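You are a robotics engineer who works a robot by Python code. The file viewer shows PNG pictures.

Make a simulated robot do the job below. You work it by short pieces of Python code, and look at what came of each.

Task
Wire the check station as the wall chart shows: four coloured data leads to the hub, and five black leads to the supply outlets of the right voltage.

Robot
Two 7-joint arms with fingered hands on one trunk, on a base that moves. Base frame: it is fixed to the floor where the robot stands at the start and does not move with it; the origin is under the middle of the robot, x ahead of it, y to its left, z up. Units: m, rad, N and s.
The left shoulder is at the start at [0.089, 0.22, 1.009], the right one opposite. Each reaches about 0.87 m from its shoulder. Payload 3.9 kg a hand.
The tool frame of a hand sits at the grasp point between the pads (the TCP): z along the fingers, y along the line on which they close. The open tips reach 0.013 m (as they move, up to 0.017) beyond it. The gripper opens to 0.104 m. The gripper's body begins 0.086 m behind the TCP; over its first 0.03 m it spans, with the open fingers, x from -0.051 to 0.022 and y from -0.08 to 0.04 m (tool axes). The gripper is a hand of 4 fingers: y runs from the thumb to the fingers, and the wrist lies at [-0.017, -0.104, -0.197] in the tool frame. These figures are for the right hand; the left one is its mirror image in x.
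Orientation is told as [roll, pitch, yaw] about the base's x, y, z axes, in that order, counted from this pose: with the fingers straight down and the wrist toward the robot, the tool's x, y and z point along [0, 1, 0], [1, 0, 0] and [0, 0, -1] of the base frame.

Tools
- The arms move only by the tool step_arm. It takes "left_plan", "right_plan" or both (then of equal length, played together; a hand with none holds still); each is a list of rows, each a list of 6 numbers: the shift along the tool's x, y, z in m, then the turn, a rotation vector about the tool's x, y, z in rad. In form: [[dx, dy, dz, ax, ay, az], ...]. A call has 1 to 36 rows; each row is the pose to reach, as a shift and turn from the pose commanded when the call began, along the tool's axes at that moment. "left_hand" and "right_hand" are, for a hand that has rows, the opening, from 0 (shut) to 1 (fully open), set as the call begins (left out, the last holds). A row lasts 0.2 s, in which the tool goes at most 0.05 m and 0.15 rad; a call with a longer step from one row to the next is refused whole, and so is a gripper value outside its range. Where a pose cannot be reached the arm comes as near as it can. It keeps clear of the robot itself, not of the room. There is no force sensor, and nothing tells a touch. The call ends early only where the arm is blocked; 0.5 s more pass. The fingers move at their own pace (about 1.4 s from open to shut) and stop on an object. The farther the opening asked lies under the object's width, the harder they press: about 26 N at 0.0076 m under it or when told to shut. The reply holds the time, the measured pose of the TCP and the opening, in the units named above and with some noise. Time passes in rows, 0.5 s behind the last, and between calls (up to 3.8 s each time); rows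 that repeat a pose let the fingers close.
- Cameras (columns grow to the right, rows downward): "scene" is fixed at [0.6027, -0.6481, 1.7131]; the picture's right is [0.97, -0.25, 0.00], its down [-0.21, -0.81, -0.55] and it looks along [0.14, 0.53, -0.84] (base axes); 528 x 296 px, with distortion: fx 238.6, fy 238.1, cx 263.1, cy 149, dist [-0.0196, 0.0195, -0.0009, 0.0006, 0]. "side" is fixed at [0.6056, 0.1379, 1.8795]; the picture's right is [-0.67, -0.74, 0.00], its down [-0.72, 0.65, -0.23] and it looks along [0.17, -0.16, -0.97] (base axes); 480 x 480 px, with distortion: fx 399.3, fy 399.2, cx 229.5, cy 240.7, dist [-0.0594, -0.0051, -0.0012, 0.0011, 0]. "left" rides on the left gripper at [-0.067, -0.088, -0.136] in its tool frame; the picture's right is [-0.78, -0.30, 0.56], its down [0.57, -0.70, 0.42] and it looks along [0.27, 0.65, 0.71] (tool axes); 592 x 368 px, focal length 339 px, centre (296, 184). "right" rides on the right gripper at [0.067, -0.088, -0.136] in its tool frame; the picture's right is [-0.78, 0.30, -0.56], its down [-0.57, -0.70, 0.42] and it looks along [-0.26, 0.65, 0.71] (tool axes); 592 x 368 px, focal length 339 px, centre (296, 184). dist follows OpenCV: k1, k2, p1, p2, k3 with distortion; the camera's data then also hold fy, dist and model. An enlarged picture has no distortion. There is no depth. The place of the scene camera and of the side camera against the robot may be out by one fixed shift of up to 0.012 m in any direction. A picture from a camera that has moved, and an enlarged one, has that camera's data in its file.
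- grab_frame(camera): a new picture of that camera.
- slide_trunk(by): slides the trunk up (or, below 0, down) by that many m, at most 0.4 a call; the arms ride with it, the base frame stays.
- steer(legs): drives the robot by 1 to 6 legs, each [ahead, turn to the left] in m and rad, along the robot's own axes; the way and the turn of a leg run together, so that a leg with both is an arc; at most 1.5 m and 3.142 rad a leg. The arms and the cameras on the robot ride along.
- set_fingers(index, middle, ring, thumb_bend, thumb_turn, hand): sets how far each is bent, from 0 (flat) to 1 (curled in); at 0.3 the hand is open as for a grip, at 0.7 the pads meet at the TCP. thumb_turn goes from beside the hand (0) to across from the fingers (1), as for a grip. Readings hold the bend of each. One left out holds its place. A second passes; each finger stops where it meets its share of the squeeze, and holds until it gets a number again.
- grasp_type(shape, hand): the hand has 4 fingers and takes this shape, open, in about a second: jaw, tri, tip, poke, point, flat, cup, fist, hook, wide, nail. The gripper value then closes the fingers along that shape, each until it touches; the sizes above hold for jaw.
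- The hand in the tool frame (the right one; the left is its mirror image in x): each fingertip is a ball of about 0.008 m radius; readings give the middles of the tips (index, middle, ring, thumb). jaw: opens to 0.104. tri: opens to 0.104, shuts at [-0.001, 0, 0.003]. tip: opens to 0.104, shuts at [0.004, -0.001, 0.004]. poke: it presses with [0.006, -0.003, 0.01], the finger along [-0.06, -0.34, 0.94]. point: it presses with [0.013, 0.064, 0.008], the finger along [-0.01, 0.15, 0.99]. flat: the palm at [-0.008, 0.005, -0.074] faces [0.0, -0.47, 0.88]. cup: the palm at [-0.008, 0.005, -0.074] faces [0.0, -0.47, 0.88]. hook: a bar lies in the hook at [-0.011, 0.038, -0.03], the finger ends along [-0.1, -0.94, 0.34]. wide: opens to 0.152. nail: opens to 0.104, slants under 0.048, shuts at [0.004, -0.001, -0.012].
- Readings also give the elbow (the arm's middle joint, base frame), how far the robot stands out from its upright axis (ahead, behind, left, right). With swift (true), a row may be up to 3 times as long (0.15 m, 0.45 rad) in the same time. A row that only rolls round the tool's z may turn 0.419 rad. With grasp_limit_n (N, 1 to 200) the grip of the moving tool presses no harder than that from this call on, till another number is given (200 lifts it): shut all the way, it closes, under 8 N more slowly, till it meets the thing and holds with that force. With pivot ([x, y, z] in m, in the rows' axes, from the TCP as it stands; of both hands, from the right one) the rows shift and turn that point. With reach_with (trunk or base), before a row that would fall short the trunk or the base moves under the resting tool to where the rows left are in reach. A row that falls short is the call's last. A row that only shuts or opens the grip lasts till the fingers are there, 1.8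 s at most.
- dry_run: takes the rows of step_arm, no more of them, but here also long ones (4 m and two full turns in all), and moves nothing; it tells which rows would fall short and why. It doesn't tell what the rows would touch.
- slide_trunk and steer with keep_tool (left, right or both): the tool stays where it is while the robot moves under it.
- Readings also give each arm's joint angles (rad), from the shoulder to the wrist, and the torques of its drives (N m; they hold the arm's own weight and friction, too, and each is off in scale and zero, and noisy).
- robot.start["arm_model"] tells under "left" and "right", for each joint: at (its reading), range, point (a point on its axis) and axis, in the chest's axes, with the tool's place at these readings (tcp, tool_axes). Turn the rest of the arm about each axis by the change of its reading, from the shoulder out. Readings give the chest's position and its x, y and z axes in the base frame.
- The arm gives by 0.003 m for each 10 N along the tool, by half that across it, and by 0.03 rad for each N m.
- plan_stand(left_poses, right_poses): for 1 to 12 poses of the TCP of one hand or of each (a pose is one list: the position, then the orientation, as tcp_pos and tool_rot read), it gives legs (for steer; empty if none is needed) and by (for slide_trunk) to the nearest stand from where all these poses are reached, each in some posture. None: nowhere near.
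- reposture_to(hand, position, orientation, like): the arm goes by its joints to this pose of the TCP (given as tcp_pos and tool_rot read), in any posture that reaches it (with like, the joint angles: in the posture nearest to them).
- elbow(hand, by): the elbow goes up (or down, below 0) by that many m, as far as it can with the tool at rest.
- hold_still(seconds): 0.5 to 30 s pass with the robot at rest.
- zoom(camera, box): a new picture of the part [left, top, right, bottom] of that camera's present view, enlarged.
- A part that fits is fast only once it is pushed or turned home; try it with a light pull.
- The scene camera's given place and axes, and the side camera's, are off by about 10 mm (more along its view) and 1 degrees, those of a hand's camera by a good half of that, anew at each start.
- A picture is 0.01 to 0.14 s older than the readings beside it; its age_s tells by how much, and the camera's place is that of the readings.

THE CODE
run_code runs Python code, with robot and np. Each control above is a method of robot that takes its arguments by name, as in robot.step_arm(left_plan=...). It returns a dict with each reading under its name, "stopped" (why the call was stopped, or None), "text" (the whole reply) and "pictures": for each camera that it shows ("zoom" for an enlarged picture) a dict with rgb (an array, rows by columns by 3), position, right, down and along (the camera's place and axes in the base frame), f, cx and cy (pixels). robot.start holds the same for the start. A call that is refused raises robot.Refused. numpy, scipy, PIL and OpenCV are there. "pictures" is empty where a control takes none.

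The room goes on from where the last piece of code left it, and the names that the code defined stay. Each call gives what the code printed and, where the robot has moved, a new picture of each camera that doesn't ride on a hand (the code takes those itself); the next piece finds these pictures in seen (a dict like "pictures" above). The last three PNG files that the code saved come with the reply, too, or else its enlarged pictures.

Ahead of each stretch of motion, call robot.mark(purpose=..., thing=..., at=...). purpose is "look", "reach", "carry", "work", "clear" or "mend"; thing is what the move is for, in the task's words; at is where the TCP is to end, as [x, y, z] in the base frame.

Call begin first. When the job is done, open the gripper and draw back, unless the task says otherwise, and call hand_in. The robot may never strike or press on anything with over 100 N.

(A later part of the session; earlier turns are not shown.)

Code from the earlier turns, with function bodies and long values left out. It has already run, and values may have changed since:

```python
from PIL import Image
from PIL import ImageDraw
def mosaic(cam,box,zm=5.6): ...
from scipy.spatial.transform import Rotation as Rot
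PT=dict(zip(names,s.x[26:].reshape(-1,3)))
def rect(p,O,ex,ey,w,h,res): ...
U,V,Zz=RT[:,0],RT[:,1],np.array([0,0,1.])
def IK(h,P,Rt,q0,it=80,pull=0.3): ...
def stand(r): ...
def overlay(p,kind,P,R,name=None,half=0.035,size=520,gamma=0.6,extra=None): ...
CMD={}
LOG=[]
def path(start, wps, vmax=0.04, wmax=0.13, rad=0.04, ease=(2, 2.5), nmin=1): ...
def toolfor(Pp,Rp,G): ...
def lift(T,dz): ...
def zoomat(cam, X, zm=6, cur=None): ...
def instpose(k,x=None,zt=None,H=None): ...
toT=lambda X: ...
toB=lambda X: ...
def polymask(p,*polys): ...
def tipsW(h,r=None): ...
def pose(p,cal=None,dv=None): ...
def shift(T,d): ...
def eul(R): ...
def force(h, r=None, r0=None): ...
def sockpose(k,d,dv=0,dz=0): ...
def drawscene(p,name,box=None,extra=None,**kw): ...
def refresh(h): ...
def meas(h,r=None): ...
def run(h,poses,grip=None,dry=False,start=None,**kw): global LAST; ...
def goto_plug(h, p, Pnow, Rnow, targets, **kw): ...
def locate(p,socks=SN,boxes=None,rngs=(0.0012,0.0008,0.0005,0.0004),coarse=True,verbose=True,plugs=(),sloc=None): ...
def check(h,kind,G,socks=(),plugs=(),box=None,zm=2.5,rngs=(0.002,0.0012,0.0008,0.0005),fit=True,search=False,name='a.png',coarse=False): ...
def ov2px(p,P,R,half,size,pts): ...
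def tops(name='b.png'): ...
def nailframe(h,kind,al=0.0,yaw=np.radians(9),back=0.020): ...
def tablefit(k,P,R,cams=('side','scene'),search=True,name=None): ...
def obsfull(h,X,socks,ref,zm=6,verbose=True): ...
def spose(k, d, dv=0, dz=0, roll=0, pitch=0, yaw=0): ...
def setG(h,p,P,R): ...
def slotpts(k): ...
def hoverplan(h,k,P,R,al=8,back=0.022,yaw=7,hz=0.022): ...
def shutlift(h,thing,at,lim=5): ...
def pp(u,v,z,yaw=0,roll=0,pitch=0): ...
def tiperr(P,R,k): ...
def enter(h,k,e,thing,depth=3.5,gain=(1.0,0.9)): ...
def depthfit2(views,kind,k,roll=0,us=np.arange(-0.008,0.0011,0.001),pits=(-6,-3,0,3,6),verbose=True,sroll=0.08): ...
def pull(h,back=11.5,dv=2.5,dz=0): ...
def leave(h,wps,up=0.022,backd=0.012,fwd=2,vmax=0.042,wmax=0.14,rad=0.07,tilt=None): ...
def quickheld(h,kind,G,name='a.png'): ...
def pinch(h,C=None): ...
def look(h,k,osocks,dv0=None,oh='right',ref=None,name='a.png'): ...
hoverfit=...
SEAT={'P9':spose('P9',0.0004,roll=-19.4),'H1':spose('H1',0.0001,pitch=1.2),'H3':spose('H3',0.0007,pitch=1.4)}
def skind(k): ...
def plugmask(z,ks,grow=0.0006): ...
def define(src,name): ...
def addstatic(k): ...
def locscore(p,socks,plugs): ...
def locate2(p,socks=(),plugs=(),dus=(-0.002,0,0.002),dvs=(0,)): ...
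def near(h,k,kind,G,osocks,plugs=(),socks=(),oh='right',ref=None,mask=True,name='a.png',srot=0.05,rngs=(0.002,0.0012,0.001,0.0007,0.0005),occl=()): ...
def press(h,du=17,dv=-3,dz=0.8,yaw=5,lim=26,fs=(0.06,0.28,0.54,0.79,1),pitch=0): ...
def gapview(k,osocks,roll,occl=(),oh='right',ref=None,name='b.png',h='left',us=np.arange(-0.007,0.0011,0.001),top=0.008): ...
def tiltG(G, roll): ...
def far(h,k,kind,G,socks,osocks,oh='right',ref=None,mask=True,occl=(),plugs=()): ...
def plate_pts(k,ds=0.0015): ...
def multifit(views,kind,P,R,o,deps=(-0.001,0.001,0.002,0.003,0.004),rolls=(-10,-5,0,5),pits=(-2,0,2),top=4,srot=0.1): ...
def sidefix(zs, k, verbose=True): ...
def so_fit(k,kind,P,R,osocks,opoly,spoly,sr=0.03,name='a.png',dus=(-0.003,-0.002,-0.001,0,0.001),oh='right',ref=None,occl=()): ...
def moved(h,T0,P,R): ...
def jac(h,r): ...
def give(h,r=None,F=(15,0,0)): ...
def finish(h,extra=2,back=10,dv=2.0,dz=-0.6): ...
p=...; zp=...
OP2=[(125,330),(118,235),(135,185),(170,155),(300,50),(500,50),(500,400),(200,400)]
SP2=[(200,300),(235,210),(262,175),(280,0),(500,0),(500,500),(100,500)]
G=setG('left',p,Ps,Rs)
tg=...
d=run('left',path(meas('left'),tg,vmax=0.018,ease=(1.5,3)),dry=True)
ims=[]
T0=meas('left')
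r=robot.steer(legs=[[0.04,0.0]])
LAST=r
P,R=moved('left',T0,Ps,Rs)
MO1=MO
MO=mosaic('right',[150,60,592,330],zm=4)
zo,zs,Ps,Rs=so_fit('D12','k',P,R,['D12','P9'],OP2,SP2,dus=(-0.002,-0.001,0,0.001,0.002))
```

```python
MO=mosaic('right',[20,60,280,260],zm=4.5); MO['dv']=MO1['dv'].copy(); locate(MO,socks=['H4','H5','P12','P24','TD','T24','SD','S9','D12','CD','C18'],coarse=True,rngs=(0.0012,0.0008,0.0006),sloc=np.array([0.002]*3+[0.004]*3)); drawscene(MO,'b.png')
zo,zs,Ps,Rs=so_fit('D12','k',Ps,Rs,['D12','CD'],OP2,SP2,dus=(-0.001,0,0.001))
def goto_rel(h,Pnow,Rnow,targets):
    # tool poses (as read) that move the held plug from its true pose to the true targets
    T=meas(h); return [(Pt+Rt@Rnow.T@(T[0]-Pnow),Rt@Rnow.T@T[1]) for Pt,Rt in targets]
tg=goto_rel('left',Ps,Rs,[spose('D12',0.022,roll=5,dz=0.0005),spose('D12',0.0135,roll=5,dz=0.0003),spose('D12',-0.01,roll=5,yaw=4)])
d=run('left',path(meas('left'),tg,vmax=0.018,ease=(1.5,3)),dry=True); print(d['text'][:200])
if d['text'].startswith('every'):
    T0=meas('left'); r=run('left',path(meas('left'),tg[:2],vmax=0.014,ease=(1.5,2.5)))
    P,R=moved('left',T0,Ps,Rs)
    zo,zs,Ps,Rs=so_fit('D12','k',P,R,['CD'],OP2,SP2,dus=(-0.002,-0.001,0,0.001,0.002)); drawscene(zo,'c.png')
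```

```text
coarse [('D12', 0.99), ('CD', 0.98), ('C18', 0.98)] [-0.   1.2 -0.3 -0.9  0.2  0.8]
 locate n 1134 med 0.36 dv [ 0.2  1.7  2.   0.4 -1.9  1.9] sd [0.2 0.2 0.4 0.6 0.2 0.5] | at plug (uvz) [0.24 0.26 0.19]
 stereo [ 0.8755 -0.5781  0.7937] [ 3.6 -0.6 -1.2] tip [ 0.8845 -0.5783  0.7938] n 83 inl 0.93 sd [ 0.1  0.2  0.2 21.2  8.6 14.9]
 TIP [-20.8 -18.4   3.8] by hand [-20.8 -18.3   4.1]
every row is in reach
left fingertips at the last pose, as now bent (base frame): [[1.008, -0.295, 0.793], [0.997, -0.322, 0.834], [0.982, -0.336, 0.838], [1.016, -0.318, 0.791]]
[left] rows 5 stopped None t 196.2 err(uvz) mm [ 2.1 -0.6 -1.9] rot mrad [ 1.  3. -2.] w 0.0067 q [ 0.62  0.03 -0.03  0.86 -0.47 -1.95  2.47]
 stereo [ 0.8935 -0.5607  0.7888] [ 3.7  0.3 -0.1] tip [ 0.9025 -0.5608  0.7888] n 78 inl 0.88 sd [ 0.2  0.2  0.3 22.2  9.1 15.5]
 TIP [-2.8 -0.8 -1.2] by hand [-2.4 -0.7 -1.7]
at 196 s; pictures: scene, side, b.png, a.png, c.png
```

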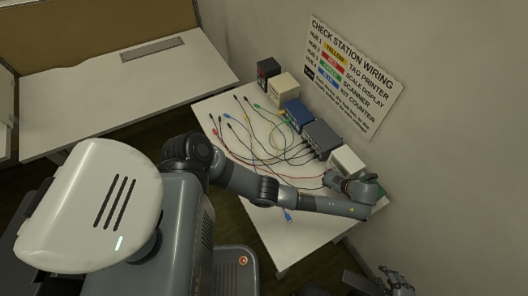

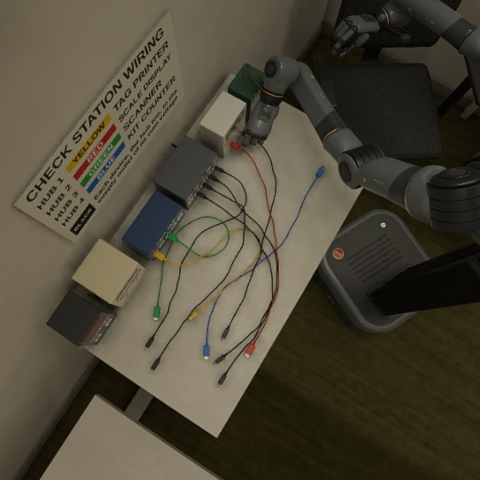

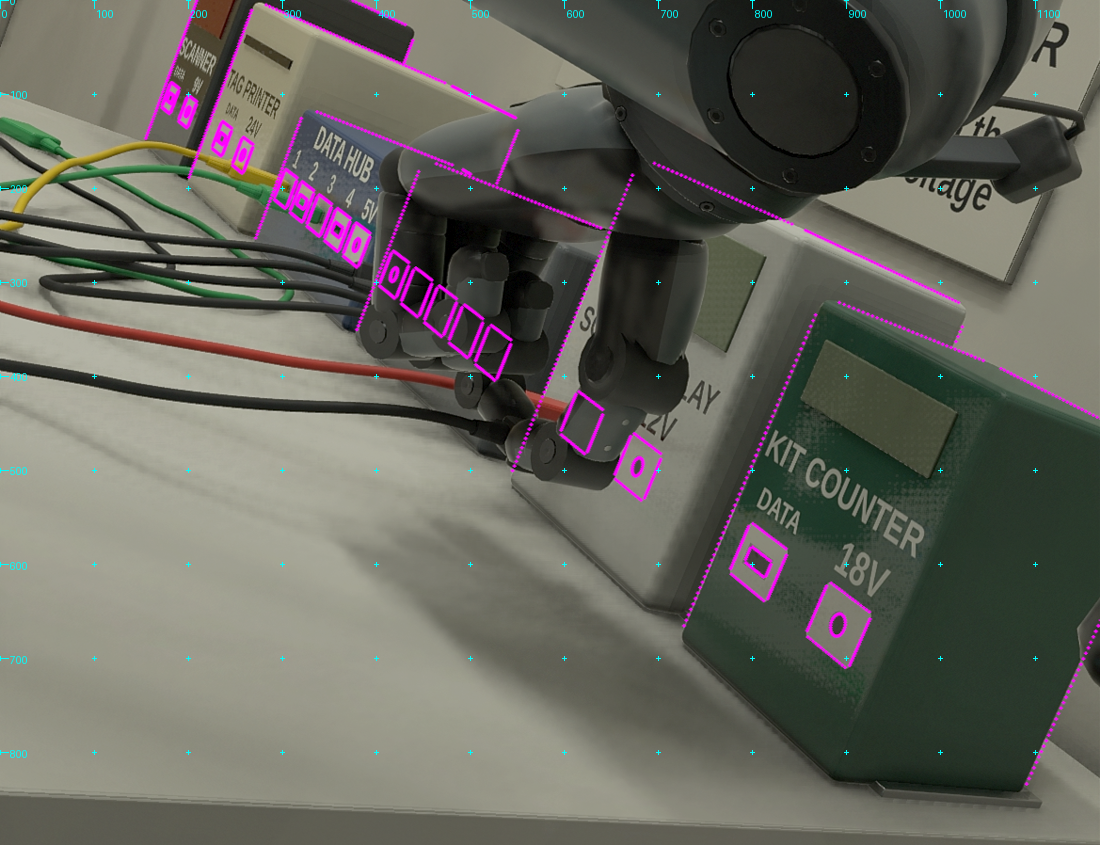

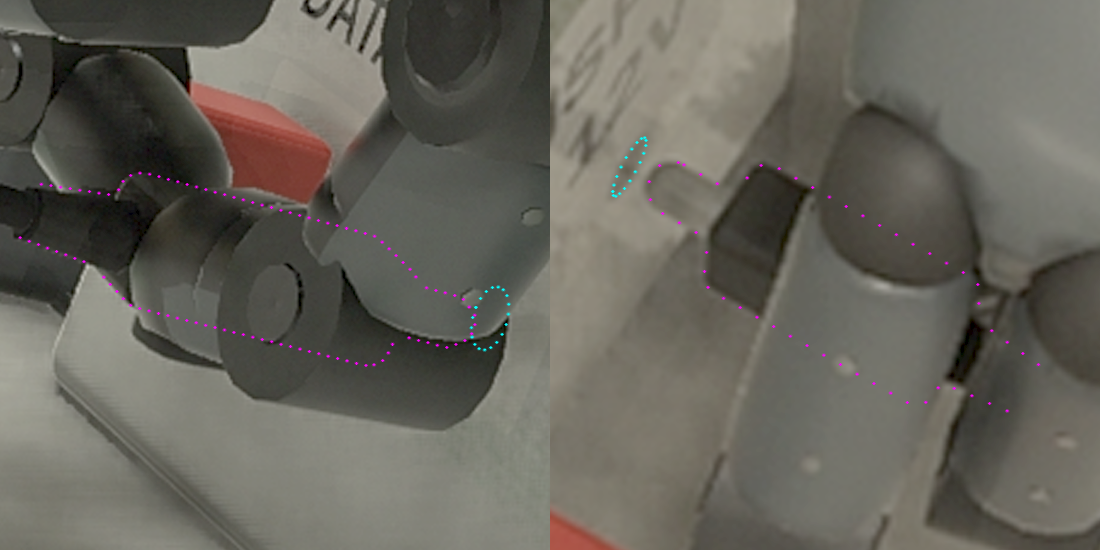

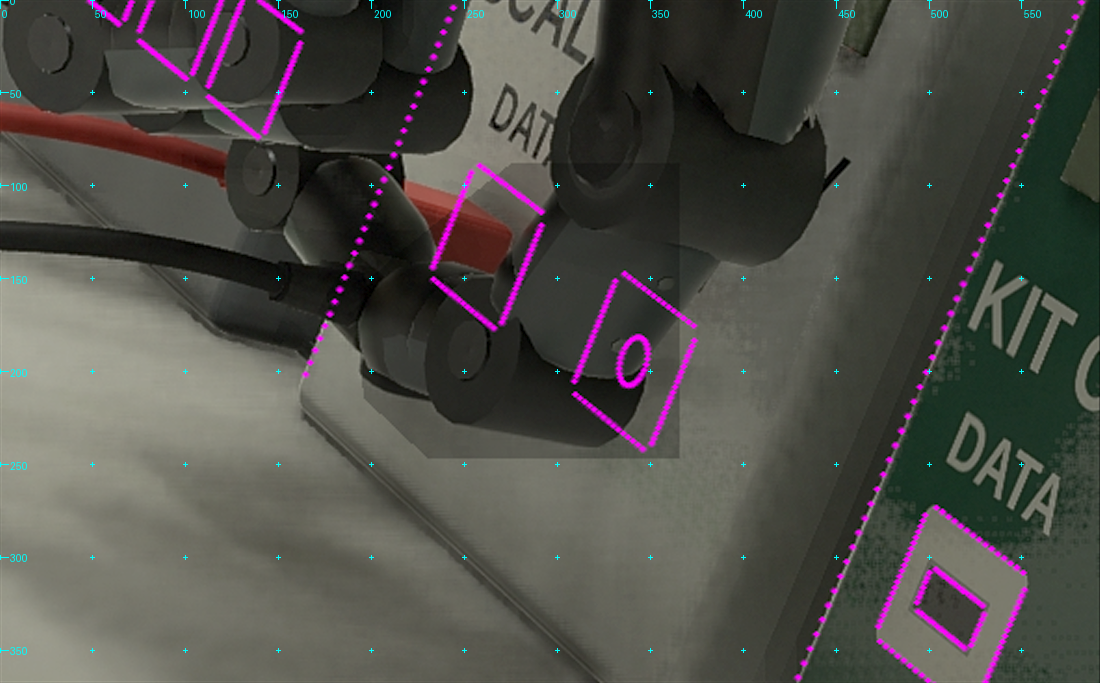

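```python
r0=LAST; T0=meas('left')
r=enter('left','D12',np.array([-2.8,-1.0,-1.4]),'black lead into the scale display (12 V)',gain=(1,0.9),depth=4); print(force('left',r,r0))
zo,zs,Ps,Rs=so_fit('D12','k',*moved('left',T0,Ps,Rs),['CD'],OP2,SP2)
```

```text
[left] rows 4 stopped None t 197.5 err(uvz) mm [-0.5 -0.1  0.3] rot mrad [ 2.  1. -4.] w 0.0067 q [ 0.63  0.04 -0.02  0.84 -0.46 -1.95  2.47]
[ 2.8  0.5 -0.1]
 stereo [ 0.8976 -0.5598  0.791 ] [ 3.2  1.7 -0.2] tip [ 0.9066 -0.5598  0.7907] n 67 inl 0.94 sd [ 0.2  0.2  0.3 20.9 10.5 17.6]
 TIP [1.3 0.1 0.8] by hand [1.4 0.7 2.3]
at 197 s; pictures: scene, side, a.png
```

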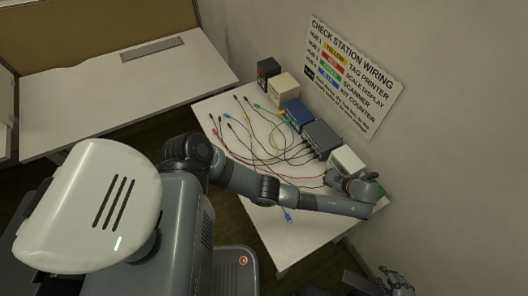

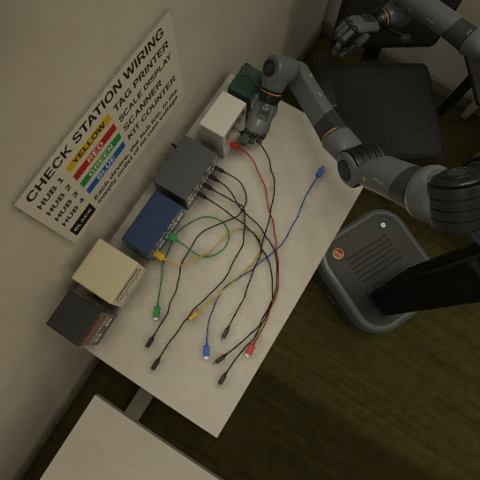

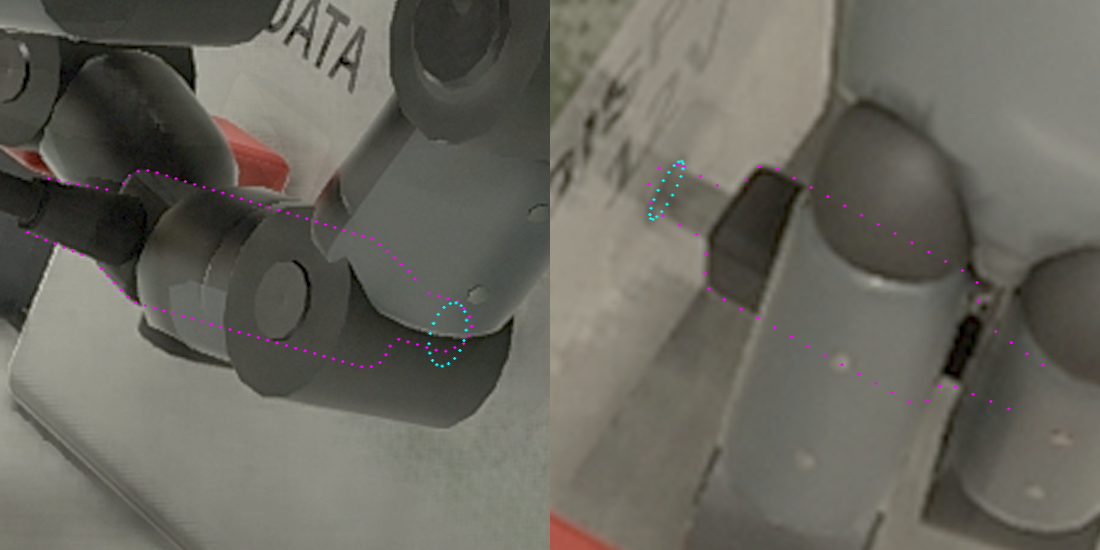

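```python
press('left',du=17.5,dv=-3.0,dz=-0.5,yaw=4.5)
OP3=[(150,330),(140,240),(150,185),(185,155),(300,50),(500,50),(500,400),(200,400)]; SP3=[(160,300),(195,200),(222,165),(240,0),(500,0),(500,500),(100,500)]
zo,zs,Pn,Rn=so_fit('D12','k',*spose('D12',0.001,roll=3),['CD'],OP3,SP3,dus=(-0.005,-0.004,-0.003,-0.002,-0.001,0,0.001),sr=0.05)
```

```text
[left] rows 5 stopped None t 199.0 err(uvz) mm [-5.4  2.3 -1.5] rot mrad [ 1. -8.  2.] w 0.0048 q [ 0.76  0.06  0.01  0.64 -0.41 -1.9   2.57]
 F [18.5 -3.8 -0.7] tips [[ 0.8874 -0.5486  0.7938]
 [ 0.8825 -0.5706  0.7941]]
 stereo [ 0.9054 -0.56    0.7901] [-1.1  1.3 -0.1] tip [ 0.9144 -0.56    0.7899] n 66 inl 0.91 sd [ 0.2  0.3  0.3 27.8 10.6 22.9]
 TIP [ 9.1 -0.1 -0.1] by hand [ 8. -0.  0.]
at 199 s; pictures: scene, side, a.png
```

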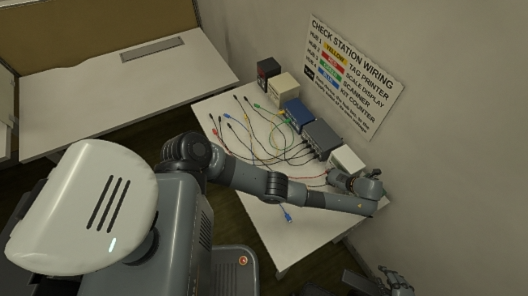

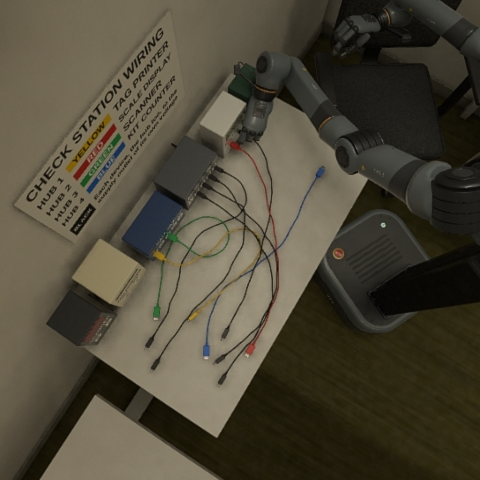

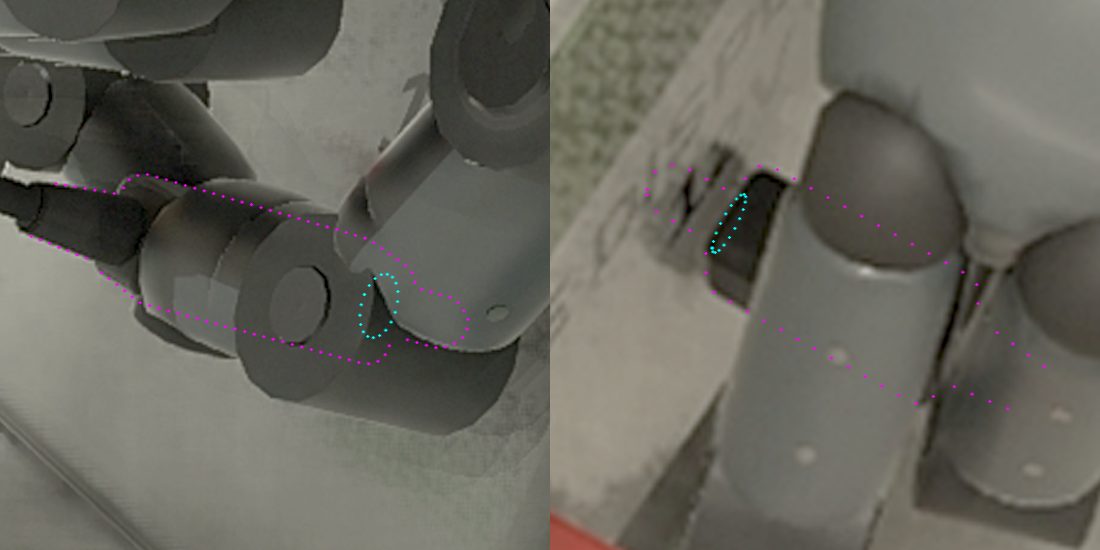

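```python
pull('left',back=12,dv=2.6,dz=-0.3)
zo,zs,Pn,Rn=so_fit('D12','k',*spose('D12',0.0003,roll=0),['CD'],OP3,SP3,dus=(-0.002,-0.001,0,0.001),sr=0.05)
PK,RK=tablefit('BR',*instpose('BR'),name='b.png')
tops('c.png')
```

```text
[left] rows 3 stopped None t 199.8 err(uvz) mm [ 5.  -0.8 -1.3] rot mrad [ 1. -6. -1.] w 0.0046 q [ 0.72  0.05  0.01  0.7  -0.43 -1.93  2.55]
 F [-6.9 -1.4  1.1]
 stereo [ 0.9052 -0.5605  0.7902] [-2.3  1.1 -0.5] tip [ 0.9142 -0.5605  0.79  ] n 68 inl 0.94 sd [ 0.2  0.3  0.3 29.2 10.5 22.2]
 TIP [ 8.9 -0.6  0.1] by hand [8.7 0.  0. ]
BR on table [ 0.6346 -0.6046  0.7545] [ -0.    0.1 -91. ] 157 / 185 inl 0.97
at 200 s; pictures: scene, side, a.png, b.png, c.png
```

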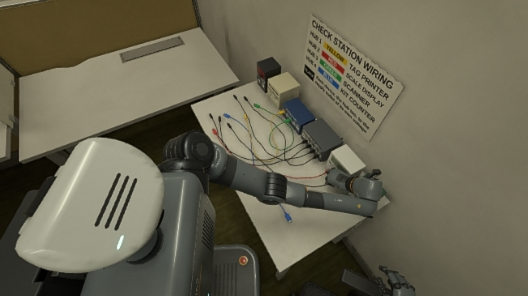

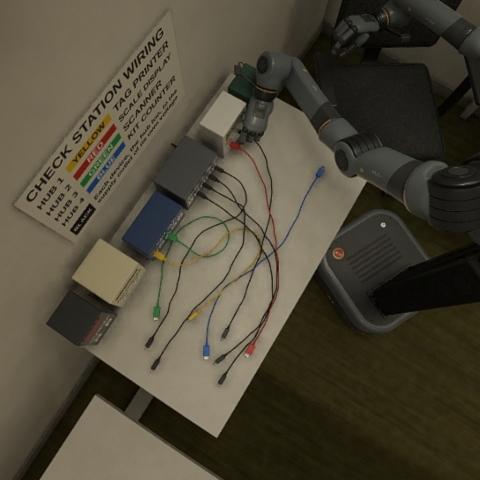

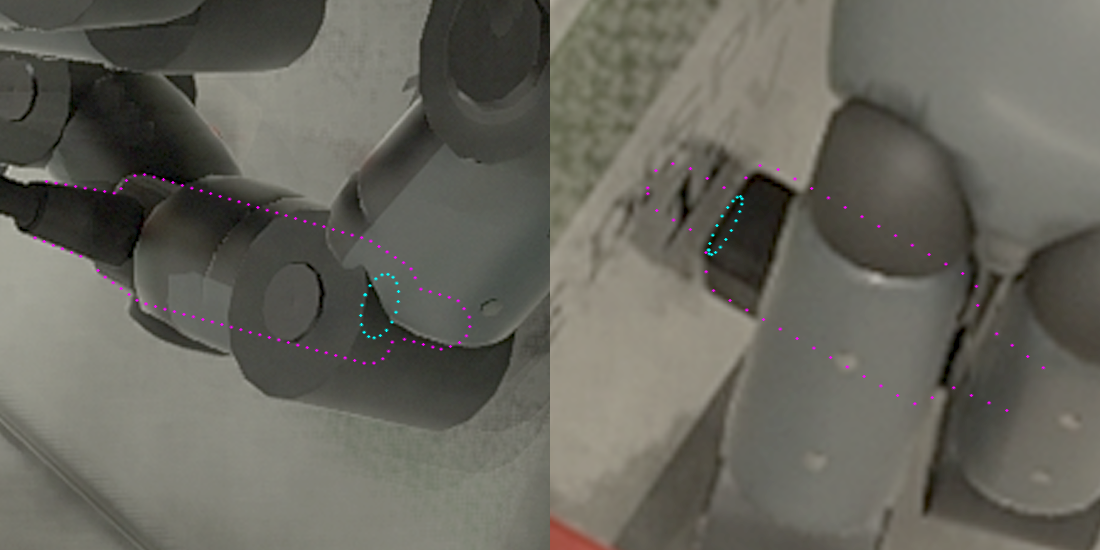

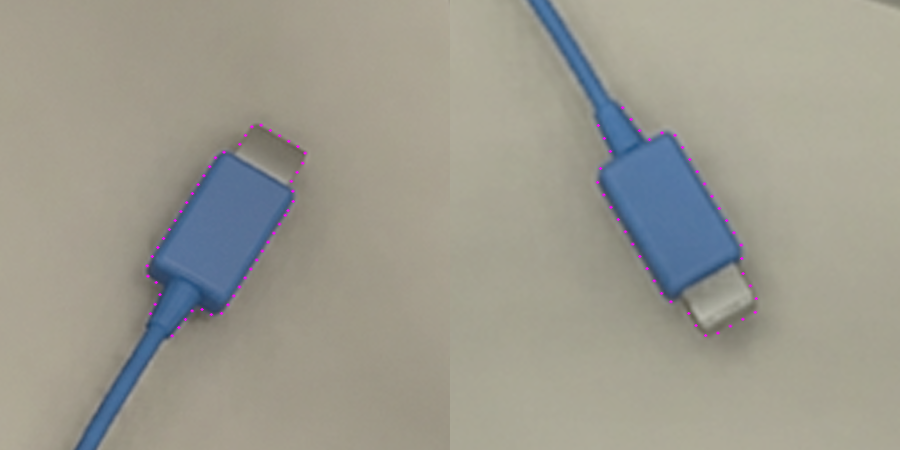

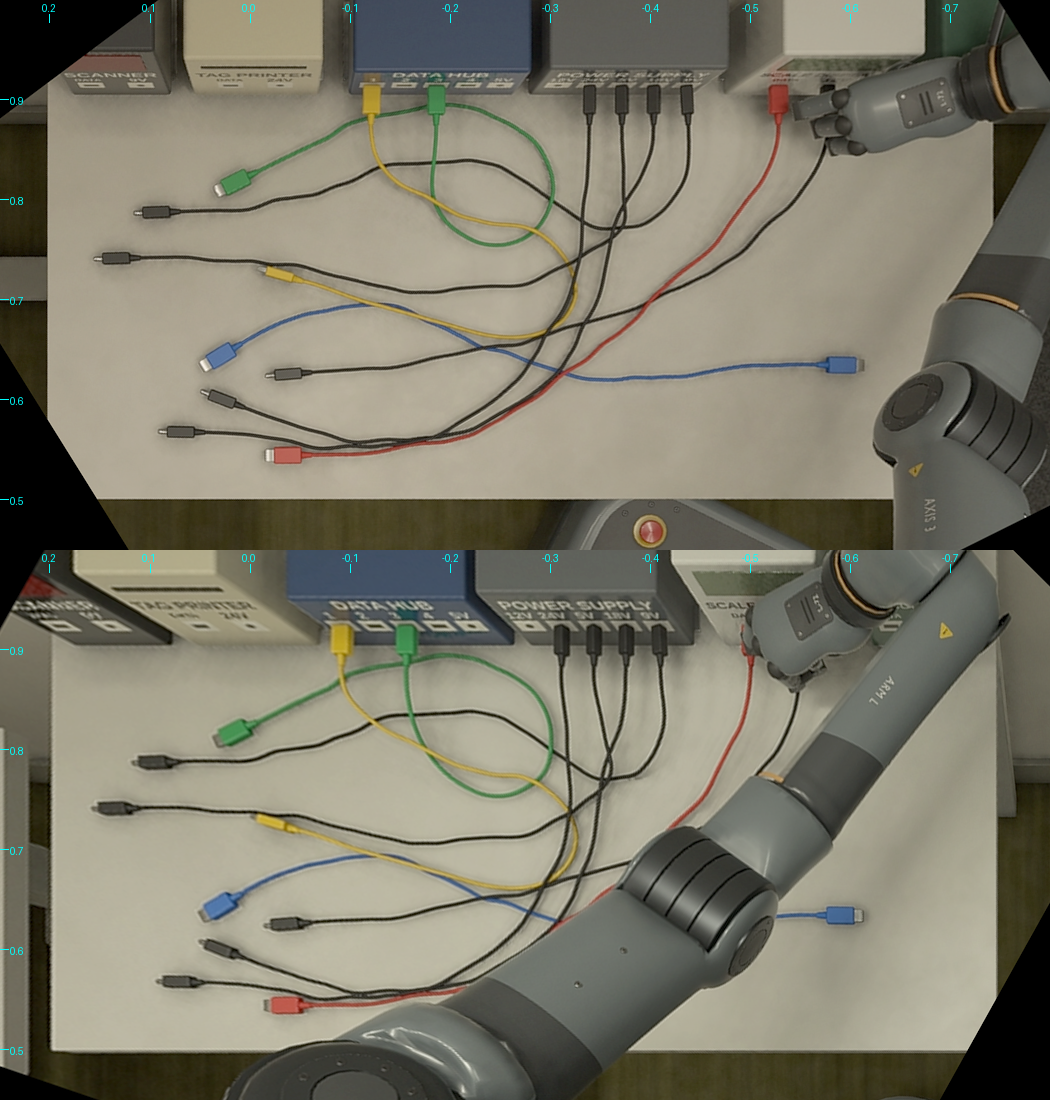

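```python
SEAT['D12']=(Pn,Rn); addstatic('D12')
Gd=(np.array([-0.025,-0.0093,-0.0043]),nailframe('left','d',np.radians(8),np.radians(10))[1]@Rot.from_euler('x',-5,degrees=True).as_matrix())
Rb=np.array(LAST['chest axes']).T
for nm,T in(('far',toolfor(*spose('CD',0.065,roll=-3),Gd)),('press',toolfor(*spose('CD',-0.011,roll=-3,yaw=4),Gd))):
    q,e,m,pt=IK('left',Rb.T@(T[0]-LAST['chest position']),Rb.T@T[1],LAST['left_joint angles']); print(nm,np.round(q,2),round(e,4))
d=run('left',[toolfor(*spose('CD',0.065,roll=-3),Gd),toolfor(*spose('CD',-0.011,roll=-3,yaw=4),Gd)],dry=True,start=CMD['left']); print(d['text'][:330])
```

```text
far [ 0.51 -0.16 -0.06  1.05 -0.61 -1.96  2.42] 0.0
press [ 0.87  0.01 -0.14  0.53 -0.25 -1.82  2.59] 0.0
every row is in reach
left fingertips at the last pose, as now bent (base frame): [[1.033, -0.374, 0.793], [1.017, -0.397, 0.836], [1.001, -0.408, 0.84], [1.032, -0.397, 0.795]]
at 200 s; pictures: scene, side
```

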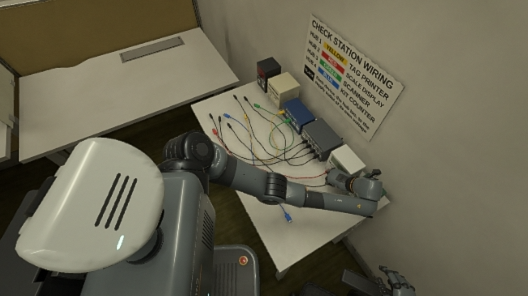

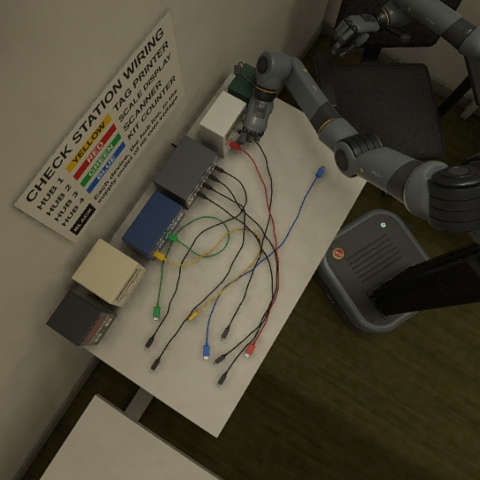

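```python
G,Tg,Th=hoverplan('left','BR',PK,RK,yaw=15,al=9,back=0.0215)
W1=toolfor(*pp(0.80,-0.575,0.845,-20,2),G)
ps=leave('left',[W1,lift(Th,0.025),shift(Th,[-0.002,0.002,0])],up=0.024,backd=0.02,tilt=Zz)
d=run('left',ps,dry=True,start=CMD['left']); print(len(ps),d['text'][:300])
if d['text'].startswith('every'):
    robot.mark(purpose='reach',thing='blue data lead',at=[float(x) for x in Tg[0]])
    r=run('left',ps,grip=0.20,start=CMD['left'])
    Pr,Rr=hoverfit('left','BR',PK,RK)
    ims=[]
    for k,oc,ro in(('D12',[],0),('DD',['D12'],-2)):
        zo=obsfull('right',PT[k]-0.01*U,['P9','CD'],MO,verbose=False); zs=zoomat('side',PT[k]-0.015*U); plugmask(zo,oc)
        Pn,Rn=depthfit2([zo,zs],skind(k),k,ro,us=np.arange(-0.003,0.0011,0.001)); SEAT[k]=(Pn,Rn); addstatic(k); ims.append(overlay(zo,skind(k),Pn,Rn,half=0.03,size=550,gamma=0.55))
    Image.fromarray(np.hstack(ims)).save('b.png')
```

```text
19 every row is in reach
left fingertips at the last pose, as now bent (base frame): [[0.778, -0.392, 0.78], [0.758, -0.374, 0.824], [0.746, -0.358, 0.827], [0.756, -0.391, 0.783]]
[left] rows 19 stopped None t 204.0 err(uvz) mm [ 2.6 -1.  -0.2] rot mrad [ 1. -0. -1.] w 0.0214 q [-0.49  0.46 -0.61  2.18 -0.48 -1.26  1.46]
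 as read [ 0.6341 -0.6046  0.7546] [ -0.2  -0.3 -90.9] diff [-0.5 -0.   0. ] 198 / 240 inl 0.99
 DEPTH D12 shoulder [-0.6  0.2  0.4] [-9.9  3.4 -0.5] 221 0.99 [0.1 0.1 0.1 9.9 2.8 6.3] score 8.36
 DEPTH DD shoulder [ 0.1 -0.1  0.1] [-1.1  1.1 -0.2] 167 0.96 [ 0.2  0.1  0.1 15.5  3.9  6.4] score 5.86
at 204 s; pictures: scene, side, a.png, b.png
```

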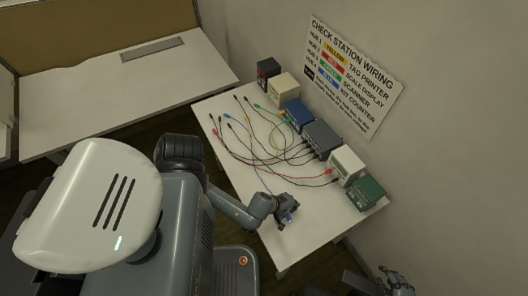

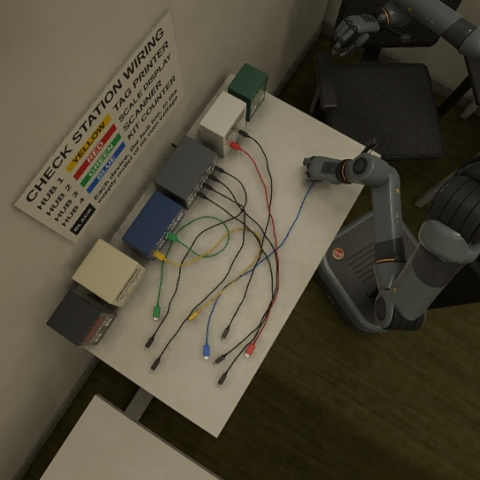

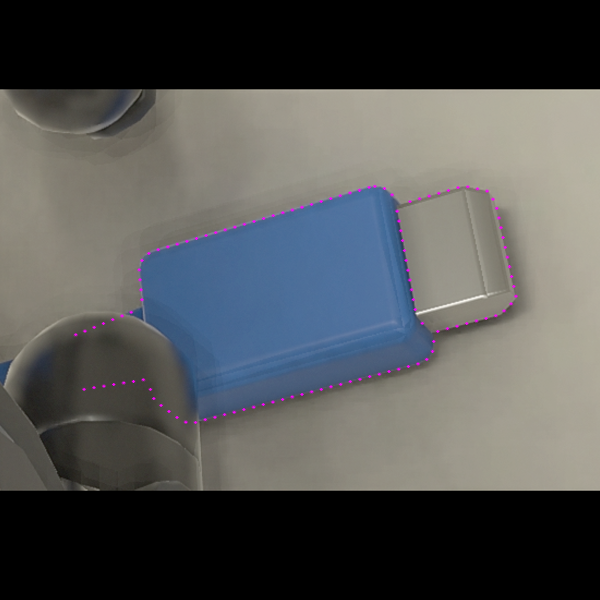

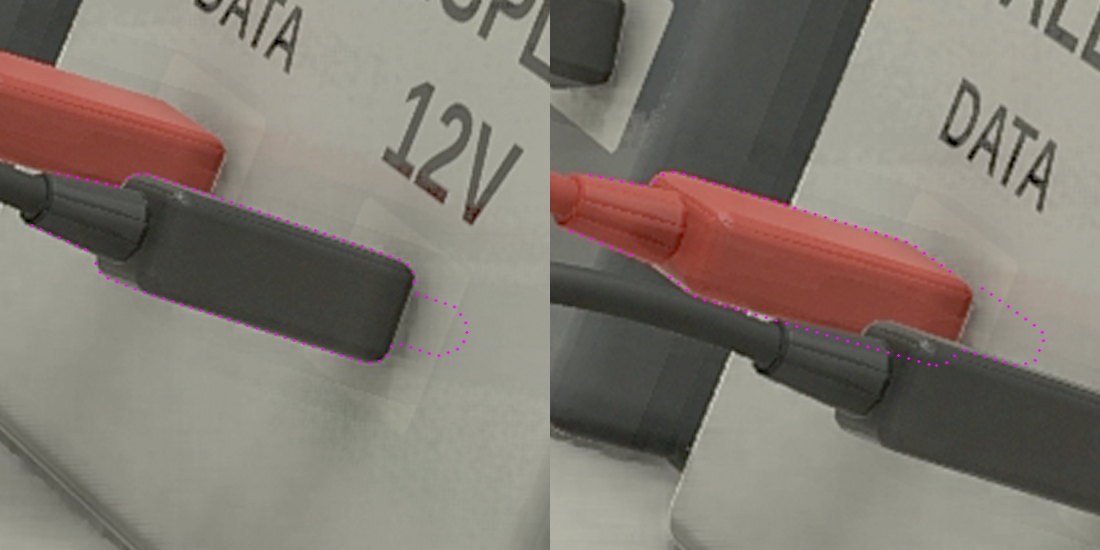

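```python
def descend(h,Pr,Rr,G,dz=-0.003,grip=None):
    Tg=toolfor(Pr,Rr,G); r0=LAST
    r=run(h,path(meas(h),[lift(Tg,dz)],vmax=0.012,ease=(1,2)),grip=grip)
    print(' F',force(h,r,r0),'tips',toT(tipsW(h)[[0,3]])); return Tg
Tg=descend('left',Pr,Rr,G,dz=-0.0035,grip=0.26)
tz=tipsW('left')[[0,3],2]
if tz.max()<0.7608:
    shutlift('left','blue data lead',toolfor(*sockpose('CD',0),G)[0])
    G1=quickheld('left','d',G)
```

```text
[left] rows 4 stopped None t 205.2 err(uvz) mm [ 0.8 -0.4  2.3] rot mrad [ 1. -7. -3.] w 0.0272 q [-0.48  0.46 -0.63  2.11 -0.51 -1.21  1.51]
 F [ 0.4 -0.6 -7.1] tips [[ 0.6571 -0.5837  0.7572]
 [ 0.6147 -0.5842  0.7598]]
[left] rows 1 stopped None t 205.9 err(uvz) mm [ 0.9 -0.4  2. ] rot mrad [ 0. -7. -3.] w 0.0190 q [-0.48  0.46 -0.63  2.11 -0.51 -1.2   1.51]
[left] rows 5 stopped None t 207.3 err(uvz) mm [ 0.2 -2.6  0.3] rot mrad [ 1. -1. -4.] w 0.0125 q [-0.49  0.46 -0.62  2.22 -0.48 -1.29  1.45]
 plug true [ 0.6327 -0.6057  0.785 ] [ -0.4  -0.4 -93. ] n 153 / 232 inl 0.99 sd [ 0.2  0.2  0.5 26.5  7.3  4.4] | shift in hand [-1.4 -1.5 -0.4] [-0.5 -0.5 -1.9] | read->true [-0.  0. -0.]
[-0.0216 -0.0079 -0.0037]
at 207 s; pictures: scene, side, a.png
```

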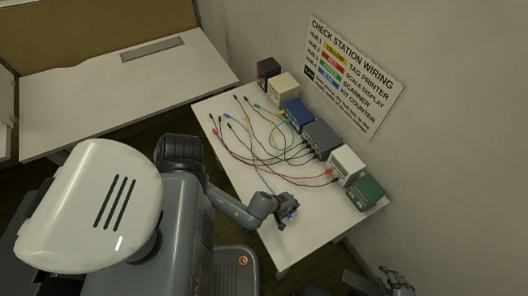

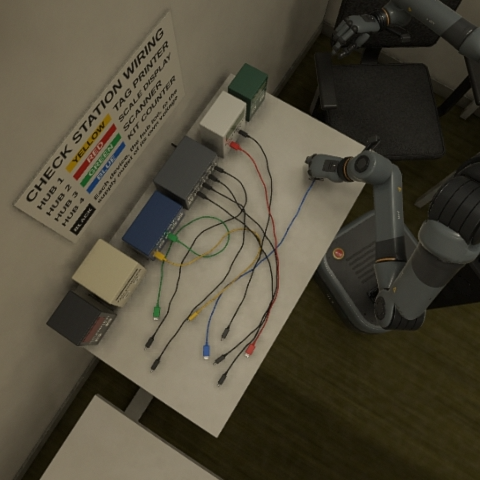

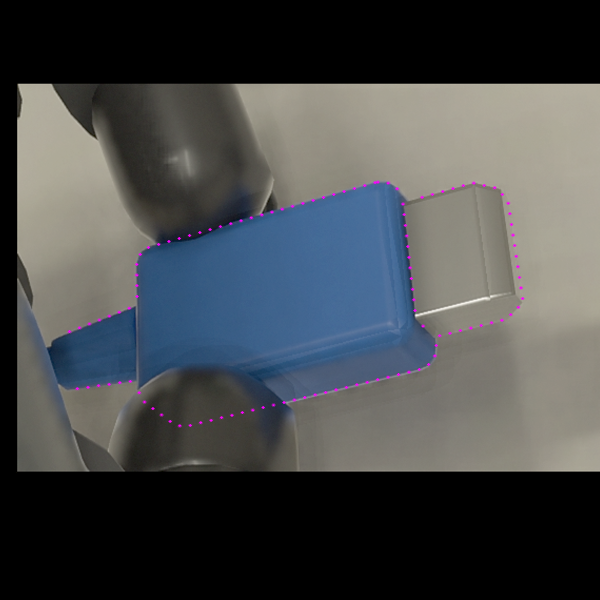

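```python
G=G1
ps=path(meas('left'),[toolfor(*pp(0.68,-0.645,0.80,-68,0),G),toolfor(*pp(0.785,-0.657,0.80,-12,-1),G),toolfor(*spose('CD',0.066,roll=-1),G)],vmax=0.03,rad=0.06)
d=run('left',ps,dry=True); print(len(ps),d['text'][:200])
if d['text'].startswith('every'):
    r=run('left',ps,grip=0,grasp_limit_n=14); BUSY=set()
    p,zp,P,R,G1=check('left','d',G,socks=['CD','C18'],plugs=['K_D12'],search=True,name=None); drawscene(p,'c.png')
    zo=obsfull('right',P+0.03*U,['P9','CD','C18'],MO); zs=zoomat('side',P)
    Image.fromarray(np.hstack([overlay(z,'d',P,R,half=0.03,size=500,gamma=0.55) for z in (zp,zo,zs)])).save('a.png'); tops('b.png')
```

```text
15 left hand would fall short: row 12, 13, 14, 15 (row 12: the arm would meet the robot's body; short by 0.017 m and 0.122 rad; another posture of the arm reaches the last pose; with reach_with the robot
at 207 s; pictures: scene, side
```

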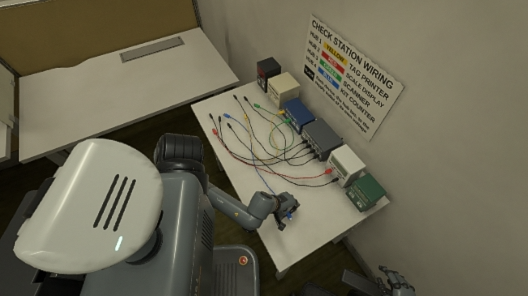

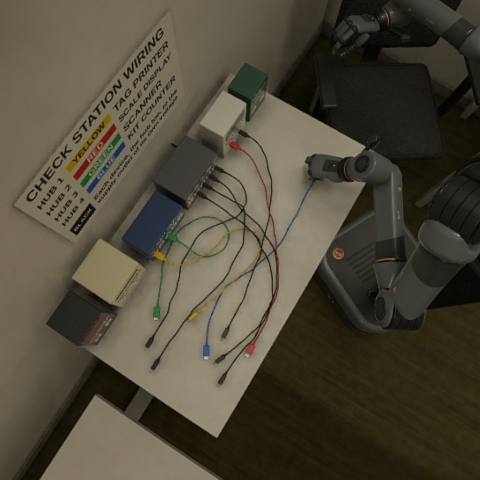

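```python
for nm,w in (('A',[pp(0.70,-0.64,0.80,-75,0),pp(0.81,-0.655,0.80,-28,-2),spose('CD',0.06,roll=-3,yaw=-6)]),('B',[pp(0.72,-0.635,0.795,-70,0),pp(0.82,-0.652,0.793,-22,-3),spose('CD',0.055,roll=-3,yaw=0)]),
             ('C',[pp(0.72,-0.635,0.795,-70,0),pp(0.82,-0.652,0.793,-30,-3),spose('CD',0.06,roll=-4,yaw=-12)])):
    ps=path(meas('left'),[toolfor(*x,G) for x in w],vmax=0.03,rad=0.06)
    ex=path(ps[-1],[toolfor(*spose('CD',0.03,roll=-2),G),toolfor(*spose('CD',0.013,roll=-2),G),toolfor(*spose('CD',-0.011,roll=-2,yaw=4),G)],vmax=0.018)
    d=run('left',ps+ex,dry=True); print(nm,len(ps),len(ex),d['text'][:260])
```

```text
A 14 7 every row is in reach
left fingertips at the last pose, as now bent (base frame): [[1.03, -0.37, 0.793], [1.018, -0.394, 0.831], [1.004, -0.408, 0.837], [1.041, -0.398, 0.795]]
B 15 6 every row is in reach
left fingertips at the last pose, as now bent (base frame): [[1.03, -0.37, 0.793], [1.018, -0.394, 0.831], [1.004, -0.408, 0.837], [1.041, -0.398, 0.795]]
C 14 7 every row is in reach
left fingertips at the last pose, as now bent (base frame): [[1.03, -0.37, 0.793], [1.018, -0.394, 0.831], [1.004, -0.408, 0.837], [1.041, -0.398, 0.795]]
at 207 s; pictures: scene, side
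```

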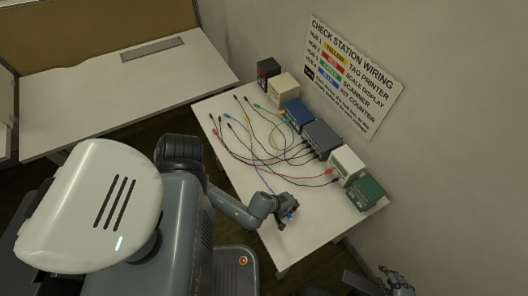

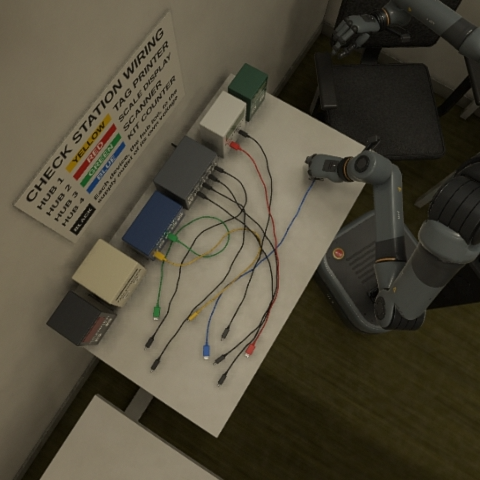

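```python
ps=path(meas('left'),[toolfor(*x,G) for x in [pp(0.70,-0.64,0.80,-75,0),pp(0.81,-0.655,0.80,-28,-2),spose('CD',0.06,roll=-2,yaw=-5)]],vmax=0.03,rad=0.06)
r=run('left',ps,grip=0,grasp_limit_n=14); BUSY=set()
p,zp,P,R,G1=check('left','d',G,socks=['CD','C18'],plugs=['K_D12'],search=True,name=None); drawscene(p,'c.png')
zo=obsfull('right',P+0.03*U,['P9','CD','C18'],MO); zs=zoomat('side',P)
Image.fromarray(np.hstack([overlay(z,'d',P,R,half=0.03,size=500,gamma=0.55) for z in (zp,zo,zs)])).save('a.png'); tops('b.png')
```

```text
[left] rows 15 stopped None t 210.6 err(uvz) mm [-2.2  3.4 -1.3] rot mrad [1. 7. 2.] w 0.0121 q [ 0.51 -0.02 -0.22  1.12 -0.31 -2.01  2.53]
 locate2 score 223 dv [ 0.  -0.7 -0.5  4.9  0.5  3.2] sd at plug [0.05 0.08 0.25]
 marker q 0.91 says uv shift [-0.12 -0.16]
 fused dv [ 0.  -0.6 -0.5  5.3  0.4  2.9] at plug sd [0.05 0.07 0.23]
 plug true [ 0.844  -0.6414  0.7894] [-2.4  0.6 -3.9] n 152 / 232 inl 0.91 sd [ 0.2  0.2  0.5 29.5  8.   4.9] | shift in hand [ 0.1  0.4 -0. ] [-0.7  0.1  1.3] | read->true [0.7 1.  0.9]
 observer shift px [-1 -2] q 3.98/0.29 n 199 med 0.45
at 211 s; pictures: scene, side, c.png, a.png, b.png
```

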